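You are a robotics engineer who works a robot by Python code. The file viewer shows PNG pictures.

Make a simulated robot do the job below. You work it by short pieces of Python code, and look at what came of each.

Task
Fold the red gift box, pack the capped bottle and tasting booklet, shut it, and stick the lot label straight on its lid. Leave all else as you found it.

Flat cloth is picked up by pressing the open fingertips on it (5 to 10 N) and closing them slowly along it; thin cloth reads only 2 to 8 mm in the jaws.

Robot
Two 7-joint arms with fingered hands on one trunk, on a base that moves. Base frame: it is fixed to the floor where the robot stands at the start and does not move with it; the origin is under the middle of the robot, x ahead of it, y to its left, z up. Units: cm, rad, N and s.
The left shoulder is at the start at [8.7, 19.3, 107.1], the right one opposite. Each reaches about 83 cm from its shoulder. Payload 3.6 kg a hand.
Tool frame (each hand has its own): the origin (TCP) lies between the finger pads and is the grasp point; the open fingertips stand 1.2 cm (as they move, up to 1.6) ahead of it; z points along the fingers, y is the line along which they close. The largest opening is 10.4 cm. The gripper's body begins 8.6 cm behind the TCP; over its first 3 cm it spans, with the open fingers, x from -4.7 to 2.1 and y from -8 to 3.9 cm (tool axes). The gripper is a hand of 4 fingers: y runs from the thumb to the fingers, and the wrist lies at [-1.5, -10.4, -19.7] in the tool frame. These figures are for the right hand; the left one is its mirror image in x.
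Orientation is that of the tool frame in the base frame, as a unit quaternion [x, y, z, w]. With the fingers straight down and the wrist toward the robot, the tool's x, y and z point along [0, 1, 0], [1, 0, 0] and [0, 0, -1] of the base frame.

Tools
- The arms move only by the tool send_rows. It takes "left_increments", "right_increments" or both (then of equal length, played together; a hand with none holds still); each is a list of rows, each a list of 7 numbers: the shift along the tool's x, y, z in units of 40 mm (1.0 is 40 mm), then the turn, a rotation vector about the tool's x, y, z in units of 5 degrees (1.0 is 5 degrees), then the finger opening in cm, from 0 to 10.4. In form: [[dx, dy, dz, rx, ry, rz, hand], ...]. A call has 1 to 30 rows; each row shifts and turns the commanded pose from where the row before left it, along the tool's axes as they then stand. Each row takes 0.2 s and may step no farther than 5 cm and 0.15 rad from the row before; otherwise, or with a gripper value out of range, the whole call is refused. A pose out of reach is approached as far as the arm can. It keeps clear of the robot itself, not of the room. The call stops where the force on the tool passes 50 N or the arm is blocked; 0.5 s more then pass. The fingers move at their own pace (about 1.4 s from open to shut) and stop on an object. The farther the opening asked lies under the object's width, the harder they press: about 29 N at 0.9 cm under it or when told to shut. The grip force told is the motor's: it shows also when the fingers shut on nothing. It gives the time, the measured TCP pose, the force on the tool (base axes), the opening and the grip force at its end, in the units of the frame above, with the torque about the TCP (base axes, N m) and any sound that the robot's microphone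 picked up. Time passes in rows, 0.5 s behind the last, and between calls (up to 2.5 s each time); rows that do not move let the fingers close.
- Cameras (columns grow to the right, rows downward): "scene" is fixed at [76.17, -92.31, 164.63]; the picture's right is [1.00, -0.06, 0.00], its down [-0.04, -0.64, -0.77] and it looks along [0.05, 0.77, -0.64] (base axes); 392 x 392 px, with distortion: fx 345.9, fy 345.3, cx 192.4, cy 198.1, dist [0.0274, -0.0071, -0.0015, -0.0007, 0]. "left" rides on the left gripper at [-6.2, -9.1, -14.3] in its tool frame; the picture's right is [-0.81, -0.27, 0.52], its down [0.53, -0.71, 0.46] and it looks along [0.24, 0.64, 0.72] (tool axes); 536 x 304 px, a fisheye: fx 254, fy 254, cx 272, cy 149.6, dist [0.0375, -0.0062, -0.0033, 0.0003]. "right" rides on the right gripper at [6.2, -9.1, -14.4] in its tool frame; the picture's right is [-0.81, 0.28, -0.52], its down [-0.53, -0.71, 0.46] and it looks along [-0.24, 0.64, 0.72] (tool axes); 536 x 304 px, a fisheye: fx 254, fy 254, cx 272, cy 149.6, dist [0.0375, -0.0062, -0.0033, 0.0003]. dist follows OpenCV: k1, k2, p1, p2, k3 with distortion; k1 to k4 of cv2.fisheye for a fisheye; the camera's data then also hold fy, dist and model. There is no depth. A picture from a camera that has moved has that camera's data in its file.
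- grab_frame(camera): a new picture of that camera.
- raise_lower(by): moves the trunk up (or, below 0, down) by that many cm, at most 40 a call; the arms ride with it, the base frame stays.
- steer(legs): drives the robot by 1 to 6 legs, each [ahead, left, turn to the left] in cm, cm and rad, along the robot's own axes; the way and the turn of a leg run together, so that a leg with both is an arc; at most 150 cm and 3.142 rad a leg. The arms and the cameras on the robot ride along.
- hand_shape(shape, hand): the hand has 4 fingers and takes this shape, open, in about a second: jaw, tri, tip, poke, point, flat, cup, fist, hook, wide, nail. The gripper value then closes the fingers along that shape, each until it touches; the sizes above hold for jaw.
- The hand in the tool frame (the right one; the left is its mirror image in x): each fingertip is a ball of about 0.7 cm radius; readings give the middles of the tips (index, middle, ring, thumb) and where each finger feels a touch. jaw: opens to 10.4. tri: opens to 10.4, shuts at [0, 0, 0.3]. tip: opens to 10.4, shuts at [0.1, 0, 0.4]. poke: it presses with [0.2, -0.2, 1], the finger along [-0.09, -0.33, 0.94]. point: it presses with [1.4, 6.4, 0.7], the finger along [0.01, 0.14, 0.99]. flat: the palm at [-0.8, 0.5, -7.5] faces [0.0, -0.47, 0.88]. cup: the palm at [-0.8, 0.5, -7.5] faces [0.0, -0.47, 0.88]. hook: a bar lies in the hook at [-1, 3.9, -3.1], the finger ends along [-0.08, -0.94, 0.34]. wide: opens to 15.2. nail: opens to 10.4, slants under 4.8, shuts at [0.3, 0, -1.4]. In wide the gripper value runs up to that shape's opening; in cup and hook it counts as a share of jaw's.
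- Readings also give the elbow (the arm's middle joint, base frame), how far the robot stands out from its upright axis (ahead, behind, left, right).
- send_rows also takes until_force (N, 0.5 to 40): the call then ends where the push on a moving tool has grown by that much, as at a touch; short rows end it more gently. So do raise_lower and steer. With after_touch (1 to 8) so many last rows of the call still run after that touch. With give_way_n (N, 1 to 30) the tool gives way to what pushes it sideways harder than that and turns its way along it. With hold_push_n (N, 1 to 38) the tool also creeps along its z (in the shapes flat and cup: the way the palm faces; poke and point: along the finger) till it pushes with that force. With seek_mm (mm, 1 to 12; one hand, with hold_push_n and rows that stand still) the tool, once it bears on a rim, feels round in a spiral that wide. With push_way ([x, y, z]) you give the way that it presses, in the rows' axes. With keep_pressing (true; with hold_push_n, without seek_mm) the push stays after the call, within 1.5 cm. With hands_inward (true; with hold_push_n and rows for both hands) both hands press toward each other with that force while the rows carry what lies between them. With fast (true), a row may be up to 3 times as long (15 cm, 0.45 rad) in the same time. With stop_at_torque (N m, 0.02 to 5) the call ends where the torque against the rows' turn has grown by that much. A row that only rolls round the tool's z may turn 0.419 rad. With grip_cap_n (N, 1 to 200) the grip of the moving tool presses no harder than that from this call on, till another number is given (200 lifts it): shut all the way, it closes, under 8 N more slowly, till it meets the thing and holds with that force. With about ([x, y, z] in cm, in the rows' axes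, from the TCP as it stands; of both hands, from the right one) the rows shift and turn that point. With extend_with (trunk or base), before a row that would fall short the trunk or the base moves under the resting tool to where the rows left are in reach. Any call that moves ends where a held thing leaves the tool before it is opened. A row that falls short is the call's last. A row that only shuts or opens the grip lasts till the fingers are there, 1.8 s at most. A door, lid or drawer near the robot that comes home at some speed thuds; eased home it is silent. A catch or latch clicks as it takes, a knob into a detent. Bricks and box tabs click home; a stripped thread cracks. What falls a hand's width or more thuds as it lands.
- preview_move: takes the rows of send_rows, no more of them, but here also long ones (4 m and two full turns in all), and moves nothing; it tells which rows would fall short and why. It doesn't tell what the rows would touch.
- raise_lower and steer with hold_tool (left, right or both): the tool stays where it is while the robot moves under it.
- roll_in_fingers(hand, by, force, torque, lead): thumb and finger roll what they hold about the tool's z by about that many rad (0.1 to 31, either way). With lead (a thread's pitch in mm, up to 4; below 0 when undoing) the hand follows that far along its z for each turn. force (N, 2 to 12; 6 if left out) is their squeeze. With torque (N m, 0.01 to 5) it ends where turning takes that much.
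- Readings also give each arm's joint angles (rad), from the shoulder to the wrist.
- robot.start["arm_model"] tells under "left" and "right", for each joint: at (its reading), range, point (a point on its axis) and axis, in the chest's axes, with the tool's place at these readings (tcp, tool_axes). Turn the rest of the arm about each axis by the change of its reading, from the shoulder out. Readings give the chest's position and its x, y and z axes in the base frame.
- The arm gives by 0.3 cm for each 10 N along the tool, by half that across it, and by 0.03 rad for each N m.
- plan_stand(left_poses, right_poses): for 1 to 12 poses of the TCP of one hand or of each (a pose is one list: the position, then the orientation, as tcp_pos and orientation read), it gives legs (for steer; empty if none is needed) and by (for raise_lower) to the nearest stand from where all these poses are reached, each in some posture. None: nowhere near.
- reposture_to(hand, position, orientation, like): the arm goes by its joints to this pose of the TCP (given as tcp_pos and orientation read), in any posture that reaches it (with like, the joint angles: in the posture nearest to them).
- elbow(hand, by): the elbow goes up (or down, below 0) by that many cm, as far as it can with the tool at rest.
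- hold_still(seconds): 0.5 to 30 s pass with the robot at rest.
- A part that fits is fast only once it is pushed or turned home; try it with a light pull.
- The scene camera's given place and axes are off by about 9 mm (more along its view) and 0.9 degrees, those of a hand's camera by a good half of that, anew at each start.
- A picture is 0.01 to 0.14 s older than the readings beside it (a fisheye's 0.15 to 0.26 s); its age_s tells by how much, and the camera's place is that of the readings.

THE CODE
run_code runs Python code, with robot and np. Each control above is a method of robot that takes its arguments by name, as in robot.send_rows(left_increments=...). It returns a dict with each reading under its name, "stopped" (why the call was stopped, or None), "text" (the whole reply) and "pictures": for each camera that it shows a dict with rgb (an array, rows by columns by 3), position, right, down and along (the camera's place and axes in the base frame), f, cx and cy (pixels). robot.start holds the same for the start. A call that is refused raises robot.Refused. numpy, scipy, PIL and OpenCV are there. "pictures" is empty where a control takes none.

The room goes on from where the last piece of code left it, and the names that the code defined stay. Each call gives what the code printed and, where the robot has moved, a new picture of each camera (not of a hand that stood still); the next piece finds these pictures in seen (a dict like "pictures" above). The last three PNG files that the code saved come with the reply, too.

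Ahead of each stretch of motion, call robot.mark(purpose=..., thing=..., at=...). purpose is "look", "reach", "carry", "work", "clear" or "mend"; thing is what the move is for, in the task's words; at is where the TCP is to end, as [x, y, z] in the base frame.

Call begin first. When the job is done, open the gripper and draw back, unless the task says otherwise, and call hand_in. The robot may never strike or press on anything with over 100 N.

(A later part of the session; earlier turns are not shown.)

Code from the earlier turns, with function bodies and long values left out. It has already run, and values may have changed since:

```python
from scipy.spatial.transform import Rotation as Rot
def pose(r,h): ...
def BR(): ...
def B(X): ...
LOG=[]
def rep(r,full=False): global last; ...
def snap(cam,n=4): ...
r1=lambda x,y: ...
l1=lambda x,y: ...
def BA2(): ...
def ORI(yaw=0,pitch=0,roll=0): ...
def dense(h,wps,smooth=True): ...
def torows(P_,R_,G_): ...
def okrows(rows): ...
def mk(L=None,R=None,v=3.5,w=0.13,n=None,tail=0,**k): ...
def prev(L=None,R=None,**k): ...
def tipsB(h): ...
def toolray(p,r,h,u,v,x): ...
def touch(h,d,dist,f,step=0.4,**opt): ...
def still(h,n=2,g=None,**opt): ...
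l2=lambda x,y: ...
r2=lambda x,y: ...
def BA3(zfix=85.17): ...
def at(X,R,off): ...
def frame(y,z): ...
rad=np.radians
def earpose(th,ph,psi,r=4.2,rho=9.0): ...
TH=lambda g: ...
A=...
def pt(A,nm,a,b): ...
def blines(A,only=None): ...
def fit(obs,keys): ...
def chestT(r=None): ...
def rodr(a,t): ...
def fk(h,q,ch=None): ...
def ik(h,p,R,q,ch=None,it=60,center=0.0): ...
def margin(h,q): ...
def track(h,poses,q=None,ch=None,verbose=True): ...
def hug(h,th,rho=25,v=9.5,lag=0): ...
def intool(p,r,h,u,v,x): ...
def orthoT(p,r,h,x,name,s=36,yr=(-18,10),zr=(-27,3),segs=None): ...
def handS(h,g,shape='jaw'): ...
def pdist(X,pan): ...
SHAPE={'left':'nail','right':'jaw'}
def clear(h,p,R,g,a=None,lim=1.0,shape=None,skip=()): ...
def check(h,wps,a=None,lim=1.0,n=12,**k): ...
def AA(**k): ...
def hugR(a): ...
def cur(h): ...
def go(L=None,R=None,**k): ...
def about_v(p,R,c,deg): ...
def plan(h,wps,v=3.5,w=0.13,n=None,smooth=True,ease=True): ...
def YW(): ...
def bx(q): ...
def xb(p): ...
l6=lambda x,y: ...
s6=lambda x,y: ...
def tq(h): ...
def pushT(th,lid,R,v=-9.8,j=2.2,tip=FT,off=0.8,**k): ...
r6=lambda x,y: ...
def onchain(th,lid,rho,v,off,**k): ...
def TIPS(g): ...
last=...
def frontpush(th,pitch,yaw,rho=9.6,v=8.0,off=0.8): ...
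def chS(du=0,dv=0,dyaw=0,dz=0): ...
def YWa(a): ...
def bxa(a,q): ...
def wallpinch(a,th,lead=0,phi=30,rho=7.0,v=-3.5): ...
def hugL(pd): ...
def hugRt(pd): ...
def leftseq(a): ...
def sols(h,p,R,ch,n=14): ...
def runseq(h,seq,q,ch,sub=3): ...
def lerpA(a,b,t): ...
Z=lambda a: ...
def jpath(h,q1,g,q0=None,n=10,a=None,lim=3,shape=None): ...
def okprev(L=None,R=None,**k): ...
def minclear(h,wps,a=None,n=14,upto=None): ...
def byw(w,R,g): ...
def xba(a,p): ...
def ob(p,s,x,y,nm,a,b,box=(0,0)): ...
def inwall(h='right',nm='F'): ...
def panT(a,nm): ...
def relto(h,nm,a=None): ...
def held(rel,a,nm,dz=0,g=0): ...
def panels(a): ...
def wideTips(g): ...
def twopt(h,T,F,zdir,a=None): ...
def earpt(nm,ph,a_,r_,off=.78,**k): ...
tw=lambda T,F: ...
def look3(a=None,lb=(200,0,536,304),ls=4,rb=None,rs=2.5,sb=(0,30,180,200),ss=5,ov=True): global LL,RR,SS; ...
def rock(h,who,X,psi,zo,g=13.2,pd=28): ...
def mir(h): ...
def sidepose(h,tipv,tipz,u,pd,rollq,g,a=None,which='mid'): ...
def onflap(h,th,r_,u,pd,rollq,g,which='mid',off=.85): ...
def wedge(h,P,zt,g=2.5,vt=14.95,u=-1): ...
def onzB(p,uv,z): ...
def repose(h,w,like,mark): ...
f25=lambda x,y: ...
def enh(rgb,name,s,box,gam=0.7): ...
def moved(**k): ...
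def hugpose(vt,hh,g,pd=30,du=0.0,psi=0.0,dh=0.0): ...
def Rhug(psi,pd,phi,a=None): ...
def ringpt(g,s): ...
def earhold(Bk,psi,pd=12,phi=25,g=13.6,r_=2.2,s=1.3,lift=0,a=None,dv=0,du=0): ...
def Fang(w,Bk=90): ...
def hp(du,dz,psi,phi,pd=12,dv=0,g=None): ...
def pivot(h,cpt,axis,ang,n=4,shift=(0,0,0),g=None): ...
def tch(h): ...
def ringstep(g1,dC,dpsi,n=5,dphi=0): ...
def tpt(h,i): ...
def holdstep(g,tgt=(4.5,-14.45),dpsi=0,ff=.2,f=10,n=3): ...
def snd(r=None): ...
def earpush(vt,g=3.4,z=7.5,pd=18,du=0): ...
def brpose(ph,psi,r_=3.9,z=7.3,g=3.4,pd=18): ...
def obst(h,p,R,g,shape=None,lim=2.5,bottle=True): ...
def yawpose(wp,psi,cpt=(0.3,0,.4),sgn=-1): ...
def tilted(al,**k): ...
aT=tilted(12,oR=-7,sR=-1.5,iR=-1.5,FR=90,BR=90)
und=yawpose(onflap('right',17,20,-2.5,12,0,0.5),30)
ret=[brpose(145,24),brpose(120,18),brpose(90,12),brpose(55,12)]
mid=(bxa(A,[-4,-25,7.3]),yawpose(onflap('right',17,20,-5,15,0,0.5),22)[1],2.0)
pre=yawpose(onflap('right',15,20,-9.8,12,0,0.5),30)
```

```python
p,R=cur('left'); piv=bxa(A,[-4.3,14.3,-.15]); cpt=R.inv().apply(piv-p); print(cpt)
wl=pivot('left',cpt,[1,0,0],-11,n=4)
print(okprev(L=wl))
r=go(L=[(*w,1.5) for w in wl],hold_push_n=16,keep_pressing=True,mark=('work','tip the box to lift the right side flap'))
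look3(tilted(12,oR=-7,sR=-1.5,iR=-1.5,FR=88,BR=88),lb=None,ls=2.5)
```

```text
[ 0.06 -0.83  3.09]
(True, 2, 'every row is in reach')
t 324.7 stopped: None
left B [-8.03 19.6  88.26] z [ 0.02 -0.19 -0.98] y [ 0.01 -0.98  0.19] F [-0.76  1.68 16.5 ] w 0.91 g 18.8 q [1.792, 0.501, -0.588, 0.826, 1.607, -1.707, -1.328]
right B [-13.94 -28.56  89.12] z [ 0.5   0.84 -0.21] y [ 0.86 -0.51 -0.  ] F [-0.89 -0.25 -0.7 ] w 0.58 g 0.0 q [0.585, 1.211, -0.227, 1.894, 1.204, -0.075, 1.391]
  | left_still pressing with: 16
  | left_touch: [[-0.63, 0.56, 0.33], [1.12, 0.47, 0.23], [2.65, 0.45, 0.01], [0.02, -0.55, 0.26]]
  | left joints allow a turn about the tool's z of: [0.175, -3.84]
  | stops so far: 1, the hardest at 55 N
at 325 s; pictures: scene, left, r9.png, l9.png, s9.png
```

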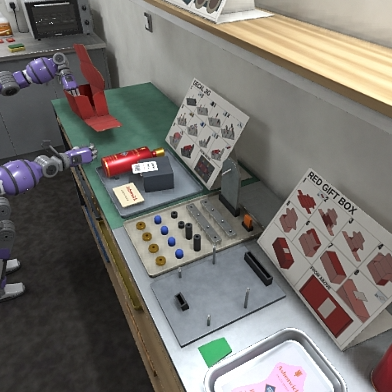

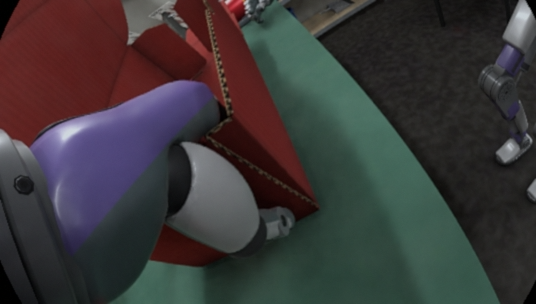

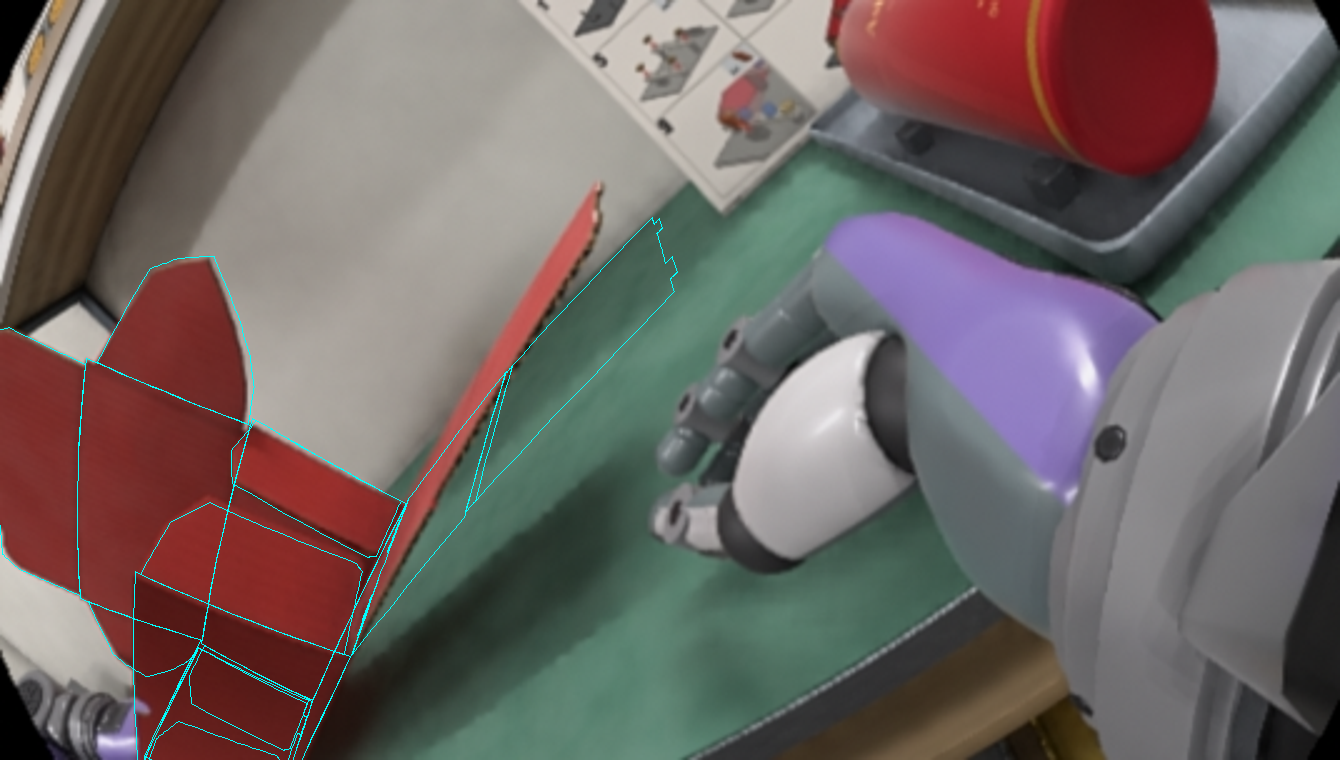

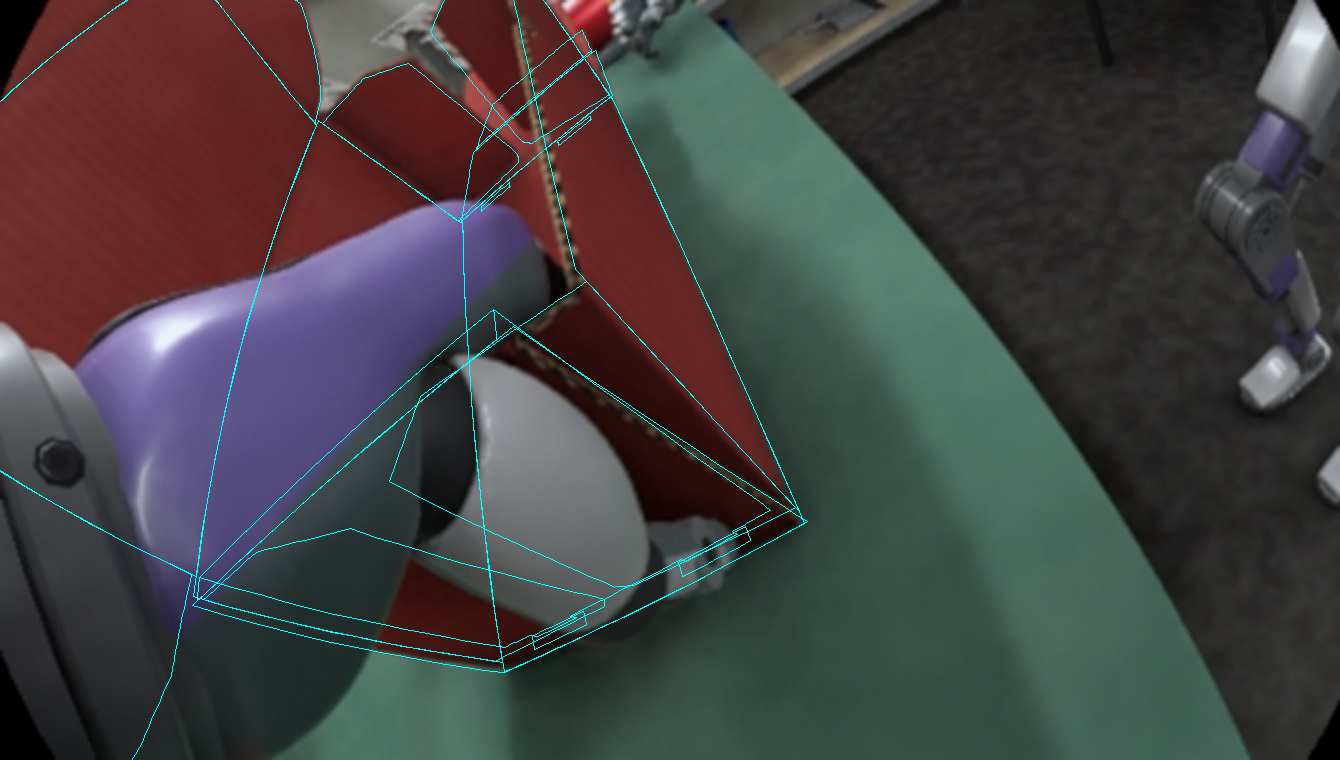

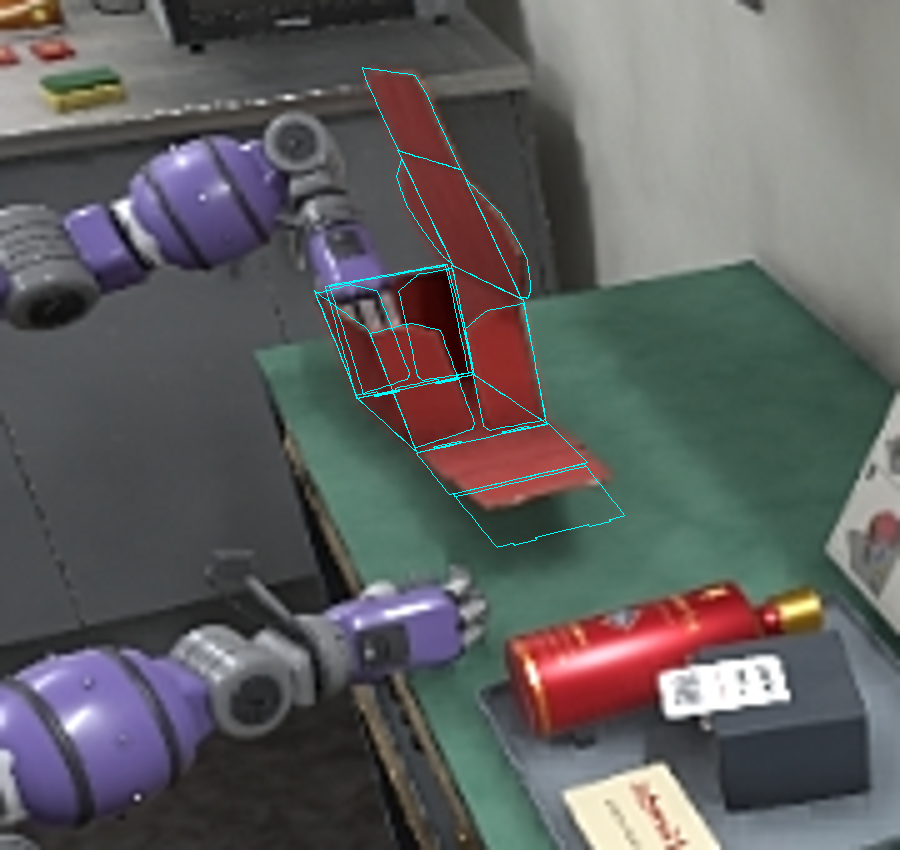

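```python
U0=-2.5
und=yawpose(onflap('right',22,19.5,U0,12,0,0.5),25)
raise_=[yawpose(onflap('right',33,18,U0,13,5,1.0),18),yawpose(onflap('right',45,16.5,U0,15,15,1.6),10),yawpose(onflap('right',62,13,U0,22,50,2.2,'T'),4),onflap('right',77,10.5,U0,27,75,2.5,'T'),onflap('right',88,10,U0,30,90,2.5,'T')]
roll_=[wedge('right',55,10.3,3.2,14.95,U0),wedge('right',41,10.1,3.2,15.0,U0),wedge('right',28,9.6,3.2,15.4,U0),wedge('right',17,9.5,3.2,15.9,U0),wedge('right',13,8.3,3.2,15.7,U0),wedge('right',9,7,3.2,15.4,U0),wedge('right',5,5.8,3.2,15.4,U0),wedge('right',3,4.5,3.3,15.7,U0),wedge('right',0,4.4,.3,14.8,U0)]
q=last['right_joint angles']
allw=[und]+raise_+roll_
P_,R_,G_=plan('right',allw,n=60,ease=False)
for i in range(len(P_)):
    q,e=ik('right',P_[i],R_[i],q,center=.1,it=25)
    if i%3==0: print(i,P_[i],'err %.1f mar %.2f'%(e,margin('right',q)),np.round(q,2),obst('right',P_[i],R_[i],G_[i]))
print(okprev(R=allw))
```

```text
0 [-13.94 -28.56  89.12] err 0.0 mar 0.62 [ 0.59  1.21 -0.23  1.89  1.21 -0.08  1.38] {}
3 [ -8.23 -28.24  90.25] err 0.0 mar 0.85 [ 1.63  1.28 -1.37  1.66  1.01  0.14  1.81] {}
6 [ -6.67 -27.09  92.21] err 0.0 mar 0.85 [ 1.96  1.23 -1.71  1.57  0.76  0.24  2.12] {}
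9 [ -6.58 -24.13  94.6 ] err 0.0 mar 0.75 [ 2.07  1.17 -1.8   1.53  0.57  0.34  2.25] {}
12 [ -6.49 -21.99  95.91] err 0.0 mar 0.73 [ 2.07  1.12 -1.76  1.45  0.44  0.47  2.27] {}
15 [ -6.27 -20.22  96.58] err 0.0 mar 0.82 [ 2.    1.06 -1.67  1.38  0.38  0.56  2.18] {}
18 [ -5.87 -18.67  97.13] err 0.0 mar 0.91 [ 1.95  0.99 -1.59  1.29  0.32  0.66  2.09] {}
21 [ -5.49 -17.23  97.5 ] err 0.0 mar 1.00 [ 1.92  0.92 -1.51  1.19  0.25  0.78  2.01] {}
24 [ -5.29 -15.79  97.66] err 0.0 mar 1.05 [ 1.89  0.84 -1.45  1.08  0.17  0.89  1.92] {}
27 [ -5.38 -14.34  97.53] err 0.0 mar 0.92 [ 1.87  0.75 -1.38  0.96  0.09  1.04  1.84] {}
30 [ -5.62 -12.92  97.23] err 0.0 mar 0.78 [ 1.87  0.65 -1.33  0.82  0.01  1.19  1.75] {}
33 [ -5.9  -11.53  97.05] err 0.0 mar 0.62 [ 1.88  0.55 -1.28  0.65 -0.08  1.36  1.66] {}
36 [ -6.28 -10.22  97.01] err 0.0 mar 0.46 [ 1.91  0.45 -1.24  0.5  -0.15  1.51  1.54] {}
39 [-6.38 -8.73 97.56] err 0.0 mar 0.46 [ 1.96  0.42 -1.25  0.49 -0.25  1.52  1.52] {}
42 [-6.37 -8.32 97.3 ] err 0.0 mar 0.56 [ 2.02  0.45 -1.3   0.59 -0.37  1.45  1.6 ] {}
45 [-6.37 -8.27 96.75] err 0.0 mar 0.59 [ 2.08  0.45 -1.34  0.65 -0.5   1.42  1.67] {}
48 [-6.37 -8.31 96.1 ] err 0.0 mar 0.60 [ 2.13  0.44 -1.38  0.68 -0.64  1.41  1.75] {}
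51 [-6.37 -8.57 95.68] err 0.0 mar 0.59 [ 2.18  0.41 -1.42  0.7  -0.78  1.42  1.83] {}
54 [-6.37 -7.92 92.33] err 0.0 mar 0.61 [ 2.18  0.37 -1.46  0.73 -0.92  1.39  1.89] {}
57 [-6.37 -8.37 89.97] err 0.0 mar 0.62 [ 2.16  0.35 -1.46  0.74 -1.02  1.39  1.91] {}
60 [-6.38 -8.71 89.85] err 0.0 mar 0.60 [ 2.16  0.34 -1.45  0.73 -1.06  1.4   1.93] {}
(True, 28, 'every row is in reach')
at 325 s; pictures: scene
```

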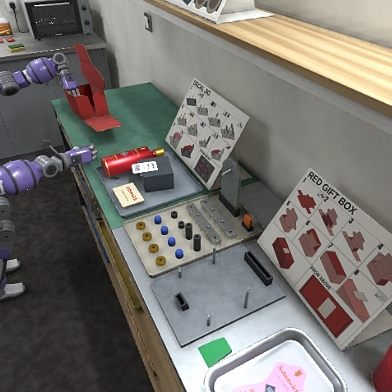

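```python
r=go(R=[und],v=3,mark=('reach','right side flap of the box','R'),until_force=6)
if not r['stopped']:
    wl=pivot('left',cpt,[1,0,0],12,n=4)
    r=go(L=[(*w,1.3) for w in wl],hold_push_n=14,keep_pressing=True,mark=('work','set the box flat again'))
look3(AA(oR=22,FR=88,BR=88),lb=None,ls=2.5)
```

```text
t 328.2 stopped: None
left B [-8.03 19.56 88.25] z [ 0.02 -0.19 -0.98] y [ 0.01 -0.98  0.19] F [-0.65  0.74 15.4 ] w 0.91 g 18.4 q [1.792, 0.499, -0.588, 0.826, 1.607, -1.707, -1.328]
right B [ -6.71 -27.84  91.51] z [ 0.42  0.88 -0.2 ] y [ 0.9  -0.43  0.  ] F [ 0.81 -0.16  0.2 ] w 0.58 g 0.1 q [1.81, 1.248, -1.543, 1.597, 0.794, 0.176, 2.072]
  | left_still pressing with: 16
  | left_touch: [[-0.57, 0.5, 0.29], [1.08, 0.52, 0.3], [2.72, 0.53, 0.01], [-0.03, -0.42, 0.19]]
  | right joints allow a turn about the tool's z of: [0.175, -1.396]
  | stops so far: 1, the hardest at 55 N
t 330.0 stopped: None
left B [-8.03 18.91 88.27] z [ 0.02  0.01 -1.  ] y [ 0.02 -1.   -0.01] F [-0.63  1.73 14.1 ] w 0.92 g 19.4 q [1.829, 0.483, -0.679, 0.923, 1.484, -1.714, -1.22]
right B [ -6.71 -27.86  91.48] z [ 0.43  0.88 -0.21] y [ 0.9  -0.43  0.  ] F [ 0.69 -0.65 -1.2 ] w 0.58 g 0.1 q [1.808, 1.248, -1.541, 1.597, 0.796, 0.176, 2.068]
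  | left_still pressing with: 14
  | left_touch: [[-0.6, 0.39, 0.33], [1.09, 0.54, 0.26], [2.68, 0.47, 0.03], [0.01, -0.51, 0.19]]
  | right_touch: [[1.21, 0.78, 0.59], -, -, -]
  | left joints allow a turn about the tool's z of: [0.349, -3.665]
  | stops so far: 1, the hardest at 55 N
at 330 s; pictures: scene, right, left, r9.png, l9.png, s9.png
```

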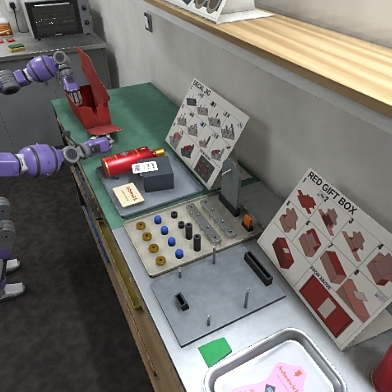

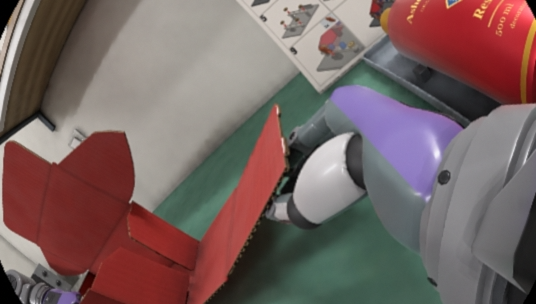

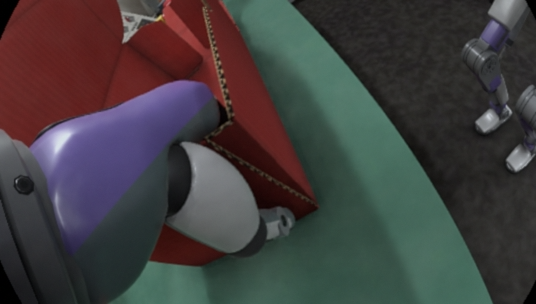

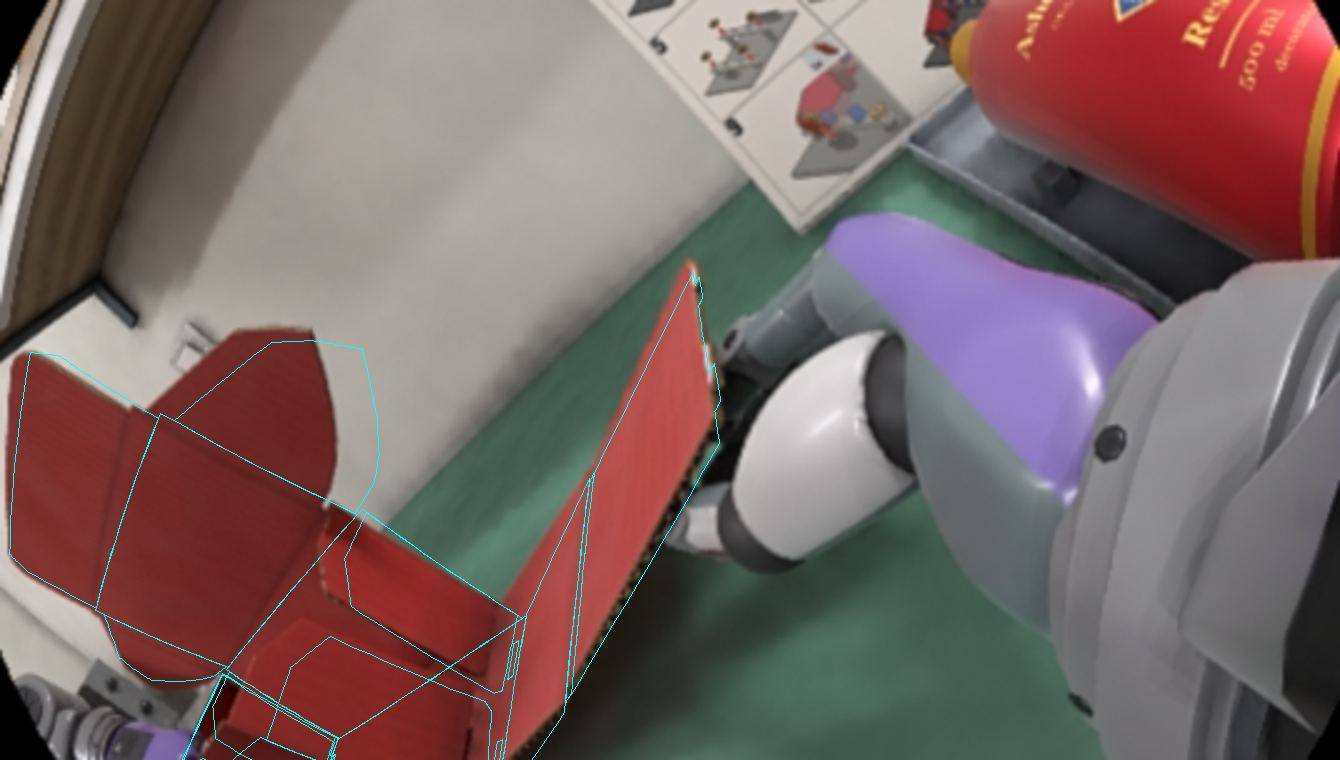

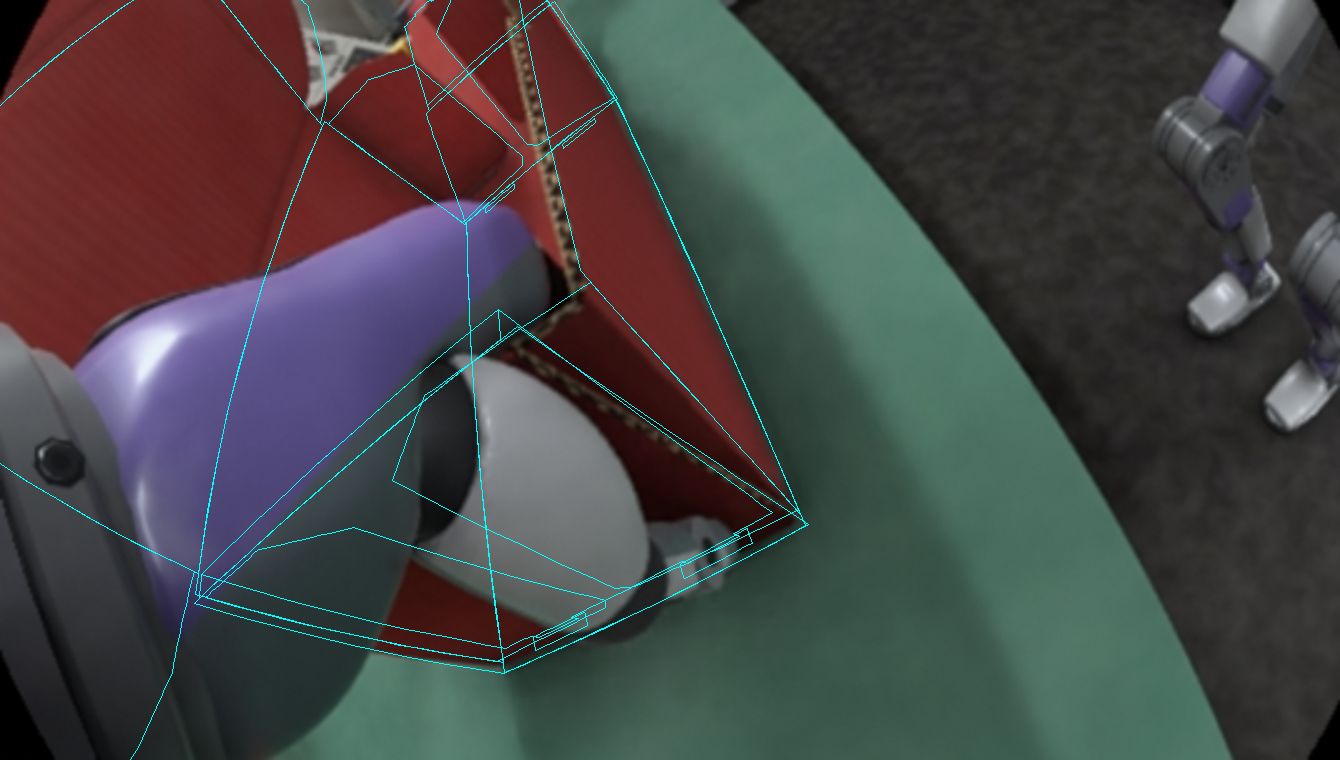

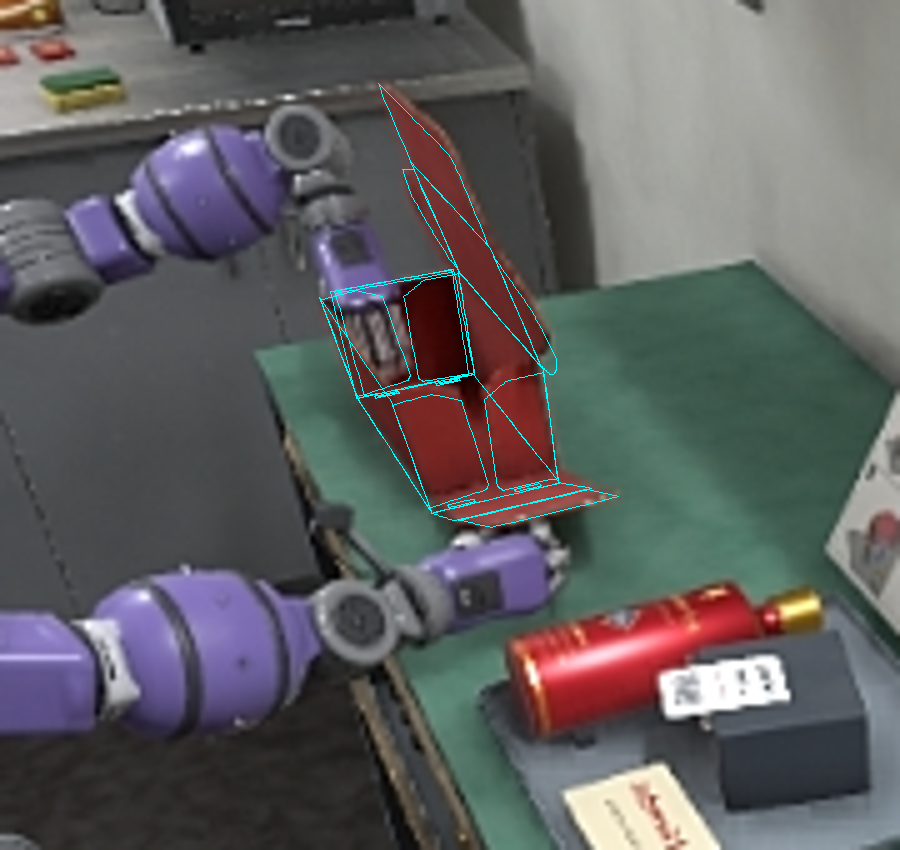

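```python
r=go(R=raise_,v=3,mark=('work','fold the right side wall up','R'),until_force=6)
print(tch('right'))
look3(AA(oR=88,FR=90,BR=90),lb=None,ls=2.5)
```

```text
t 337.9 stopped: stopped in row 13 (right hand): the force on the tool changed by as much as was asked; the commanded pose now lies on the row's line, as far along as the tool got
left B [-7.96 19.04 88.16] z [ 0.02 -0.01 -1.  ] y [ 0.02 -1.    0.01] F [-0.4   5.05 13.6 ] w 0.83 g 18.0 q [1.824, 0.487, -0.672, 0.923, 1.492, -1.71, -1.222]
right B [ -5.66 -12.72  97.24] z [ 0.02  0.9  -0.43] y [0.37 0.39 0.84] F [ 0.87 -2.62 -1.1 ] w 2.29 g 0.0 q [1.965, 0.644, -1.576, 0.777, 0.229, 1.251, 1.635]
  | left_still pressing with: 14
  | left_touch: [[-0.67, 0.42, 0.31], [1.09, 0.42, 0.3], [2.82, 0.35, 0.19], [0.15, -0.48, 0.16]]
  | right_touch: [[1.0, 1.98, 1.26], [-0.8, 5.41, -2.85], -, -]
  | right joints allow a turn about the tool's z of: [1.396, -0.175]
  | stops so far: 1, the hardest at 55 N
  | stopped in row 13 (right hand): the force on the tool changed by as much as was asked; the commanded pose now lies on the row's line, as far along as the tool got
right touch [ -1.95 -15.85  13.53]
right touch [  0.94 -18.52  17.59]
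[[-1.63, -16.69, 13.69], [-0.09, -17.02, 13.12], [1.49, -17.49, 12.85], [-2.47, -18.48, 10.1]]
None
at 338 s; pictures: scene, right, r9.png, l9.png, s9.png
```

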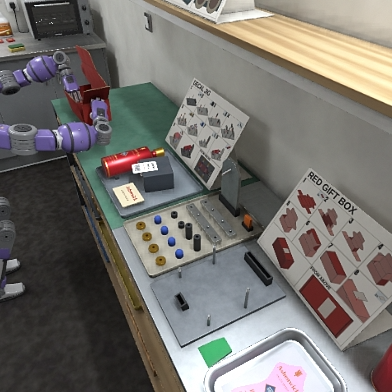

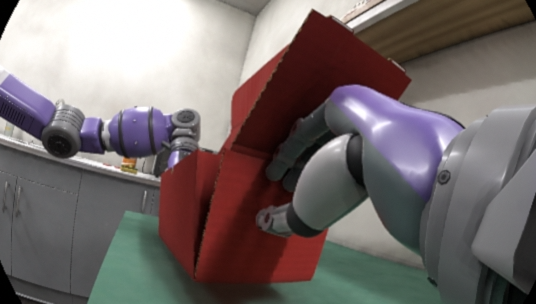

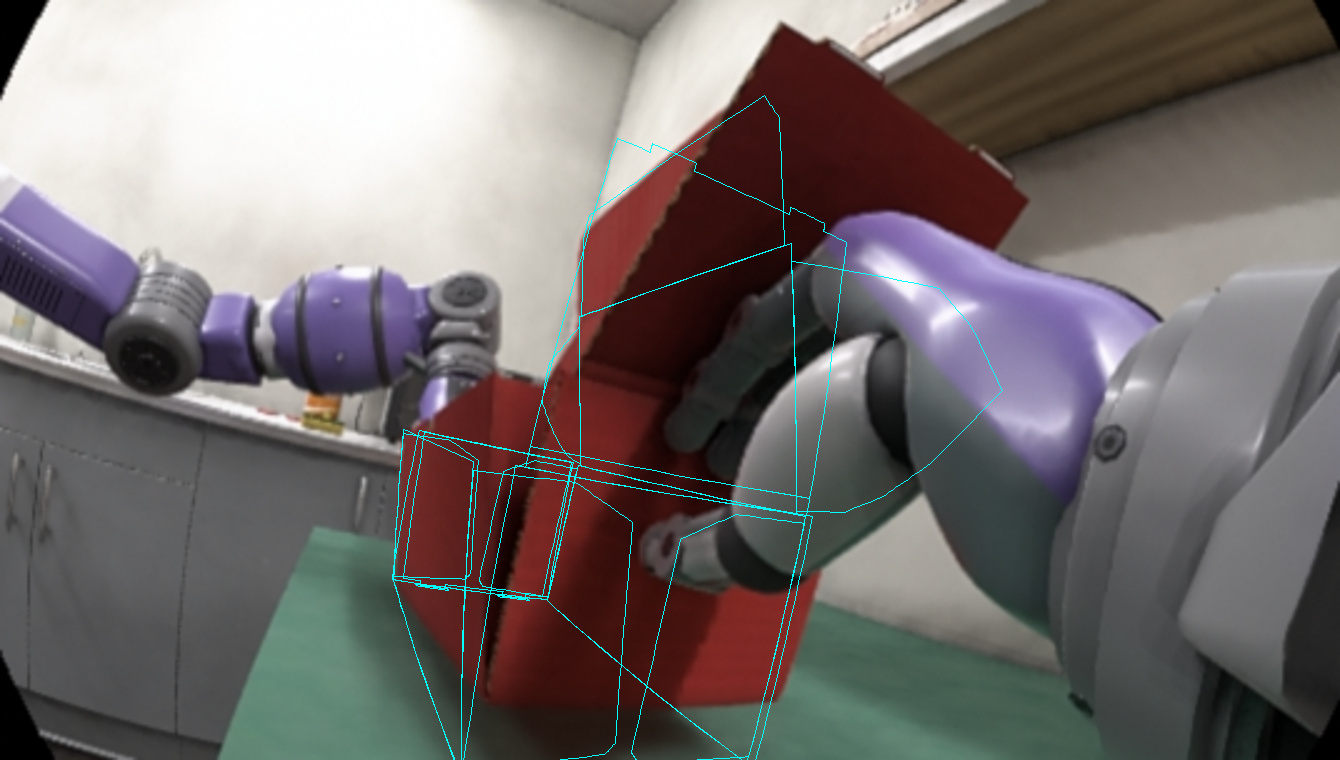

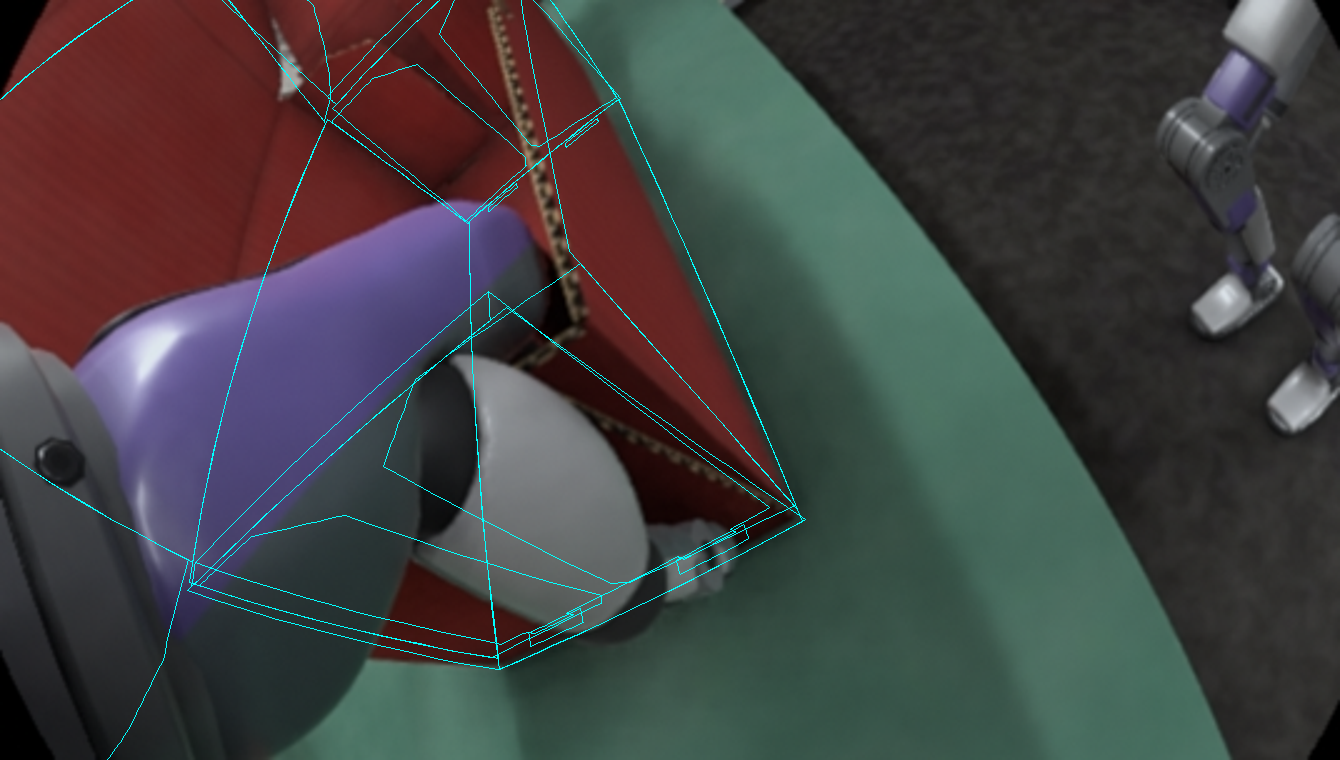

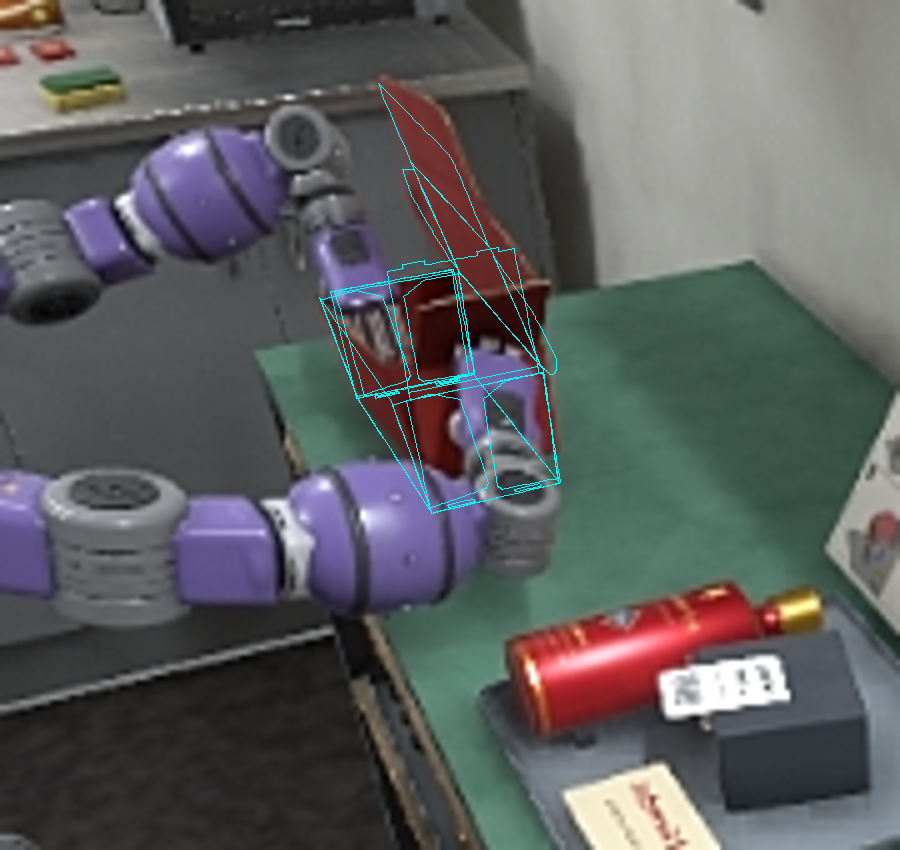

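```python
def lidpt(lid,r_,v,off=.8,a=None):
    a=dict(a or A); a['lid']=lid; o,x,y,_=panels(a)['lid']; n=np.cross(x,y); n*=np.sign(n@YWa(a).apply([-1,0,0.3])) if lid<45 else 1
    return o+v*x+r_*y+off*n
Rl=lambda psi,pd: Rot.from_euler('z',-psi,degrees=True)*sidepose('right',20,10,0,pd,90,1)[1]
ringtip=wideTips(1.0)[1]
def lidpush(lid,psi=60,pd=30,r_=9.5,v=1.0,off=1.0): R=Rl(psi,pd); return (at(lidpt(lid,r_,v,off),R,ringtip),R,1.0)
p,R=cur('right')
w1=(p+np.array([-2.0,-5.5,-2.2]),R,1.5)
w2=(bxa(A,[-11,-23.5,12]),Rot.from_euler('z',-18,degrees=True)*R,1.0)
w3=(bxa(A,[-10.5,-13,18.5]),Rl(42,30),1.0)
w4=lidpush(15,off=3.0)
arc=[lidpush(x) for x in (10,-10,-30,-48)]
aa=AA(oR=38,iR=-10,FR=90,BR=90)
check('right',[w1,w2,w3,w4],aa,lim=1.5,n=20)
for x,w in zip((10,-10,-30,-48),arc): print(x,w[0],clear('right',*w,AA(lid=x,oR=38),lim=1.5))
print(okprev(R=[w1,w2,w3,w4]+arc))
```

```text
0 [ -5.66 -12.72  97.24] err 0.0 mar 0.74 {'iR:flange': -3.4, 'iR:palm': -0.8}
1 [ -6.09 -15.51  96.03] err 0.0 mar 0.66 {'oR:thumb': 1.3, 'oR:thumbtip': 1.4, 'sR:thumb': 0.9, 'sR:thumbtip': 1.0, 'iR:palm': -2.0, 'iR:flange': -1.0, 'iR:thumb': -0.2, 'iR:thumbtip': 0.9}
2 [ -6.89 -17.62  95.24] err 0.0 mar 0.62 {'oR:thumbtip': 0.7, 'sR:thumbtip': 0.4, 'sR:thumb': 1.1, 'iR:palm': -1.7, 'iR:thumb': -1.4, 'iR:thumbtip': -0.7, 'iR:flange': 1.2}
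3 [ -7.94 -18.22  95.05] err 0.0 mar 0.69 {'oR:thumbtip': 0.8, 'sR:thumbtip': 0.2, 'iR:palm': -1.8, 'iR:thumb': -1.0, 'iR:thumbtip': -0.6}
4 [-10.06 -18.22  95.37] err 0.0 mar 0.92 {'oR:thumbtip': 1.1, 'sR:thumbtip': 0.8, 'iR:palm': -1.5, 'iR:thumbtip': 0.5, 'iR:thumb': 0.5}
5 [-12.69 -18.22  96.  ] err 0.0 mar 1.10 {'iR:palm': 1.0}
6 [-14.63 -18.22  96.77] err 0.0 mar 0.90 {}
7 [-14.94 -18.06  97.6 ] err 0.0 mar 0.80 {}
8 [-14.9  -16.88  98.88] err 0.0 mar 0.72 {}
9 [-14.81 -14.86 100.43] err 0.0 mar 0.63 {}
10 [-14.69 -12.4  101.94] err 0.0 mar 0.54 {}
11 [-14.54  -9.89 103.11] err 0.0 mar 0.47 {}
12 [-14.37  -7.73 103.67] err 0.0 mar 0.42 {}
13 [-13.99  -5.87 103.8 ] err 0.0 mar 0.40 {}
14 [-13.25  -4.03 103.92] err 0.0 mar 0.39 {}
15 [-12.2   -2.21 104.02] err 0.0 mar 0.41 {}
16 [-10.86  -0.4  104.1 ] err 0.0 mar 0.44 {}
17 [ -9.29   1.4  104.16] err 0.0 mar 0.50 {}
18 [ -7.51   3.18 104.2 ] err 0.0 mar 0.57 {}
19 [ -5.58   4.94 104.23] err 0.0 mar 0.66 {}
20 [ -3.53   6.68 104.24] err 0.0 mar 0.76 {}
10 [ -0.78   6.66 104.92] {'lid:ringtip': -0.4, 'lid:middletip': 0.2, 'lid:ring': 1.0, 'lid:indextip': 1.1, 'tuck:ringtip': 0.4, 'tuck:ring': 0.8, 'tuck:middletip': 0.9}
-10 [  2.53   6.64 105.14] {'lid:ringtip': -0.3, 'lid:middletip': 0.2, 'lid:indextip': 1.0, 'lid:thumbtip': 1.4, 'tuck:ringtip': 1.0, 'tuck:middletip': 1.4}
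-30 [  5.72   6.61 104.22] {'lid:ringtip': -0.1, 'lid:middletip': 0.2, 'lid:thumbtip': 0.5, 'lid:indextip': 0.9, 'tuck:ringtip': 1.2}
-48 [  8.16   6.6  102.5 ] {'lid:thumbtip': -0.3, 'lid:ringtip': 0.1, 'lid:middletip': 0.2, 'lid:indextip': 0.7, 'lid:thumb': 0.8, 'tuck:ringtip': 1.2}
(True, 18, 'every row is in reach')
at 338 s; pictures: scene
```

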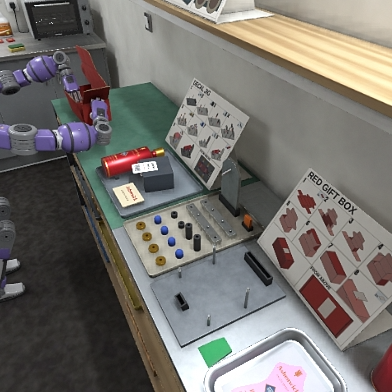

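```python
w1=(p+np.array([-1.5,-7.0,-2.6]),R,1.5)
w2=(bxa(A,[-11.5,-24.5,11.5]),Rot.from_euler('z',-18,degrees=True)*R,1.0)
w4=lidpush(15,r_=8.5,off=3.5)
r=go(R=[w1,w2,w3,w4],v=3.5,mark=('mend','lid of the box, which leans into the side wall\'s way','R'))
look3(aa,lb=None,ls=2.5)
```

```text
t 341.6 stopped: None
left B [-8.03 18.8  87.91] z [ 0.02  0.02 -1.  ] y [ 0.02 -1.   -0.02] F [-0.51  0.57 13.9 ] w 0.89 g 19.6 q [1.827, 0.482, -0.684, 0.932, 1.475, -1.709, -1.21]
right B [ -3.98   6.74 103.07] z [ 0.75  0.43 -0.5 ] y [0.43 0.25 0.87] F [ 0.47  0.77 -0.5 ] w 1.09 g 0.0 q [1.52, 0.305, -0.829, 1.766, -0.003, -0.648, 0.796]
  | left_still pressing with: 14
  | left_touch: [[-0.57, 0.35, 0.35], [1.07, 0.39, 0.33], [2.79, 0.39, 0.0], [0.11, -0.56, 0.22]]
  | right joints allow a turn about the tool's z of: [2.967, -3.316]
  | stops so far: 1, the hardest at 55 N
at 342 s; pictures: scene, right, r9.png, l9.png, s9.png
```

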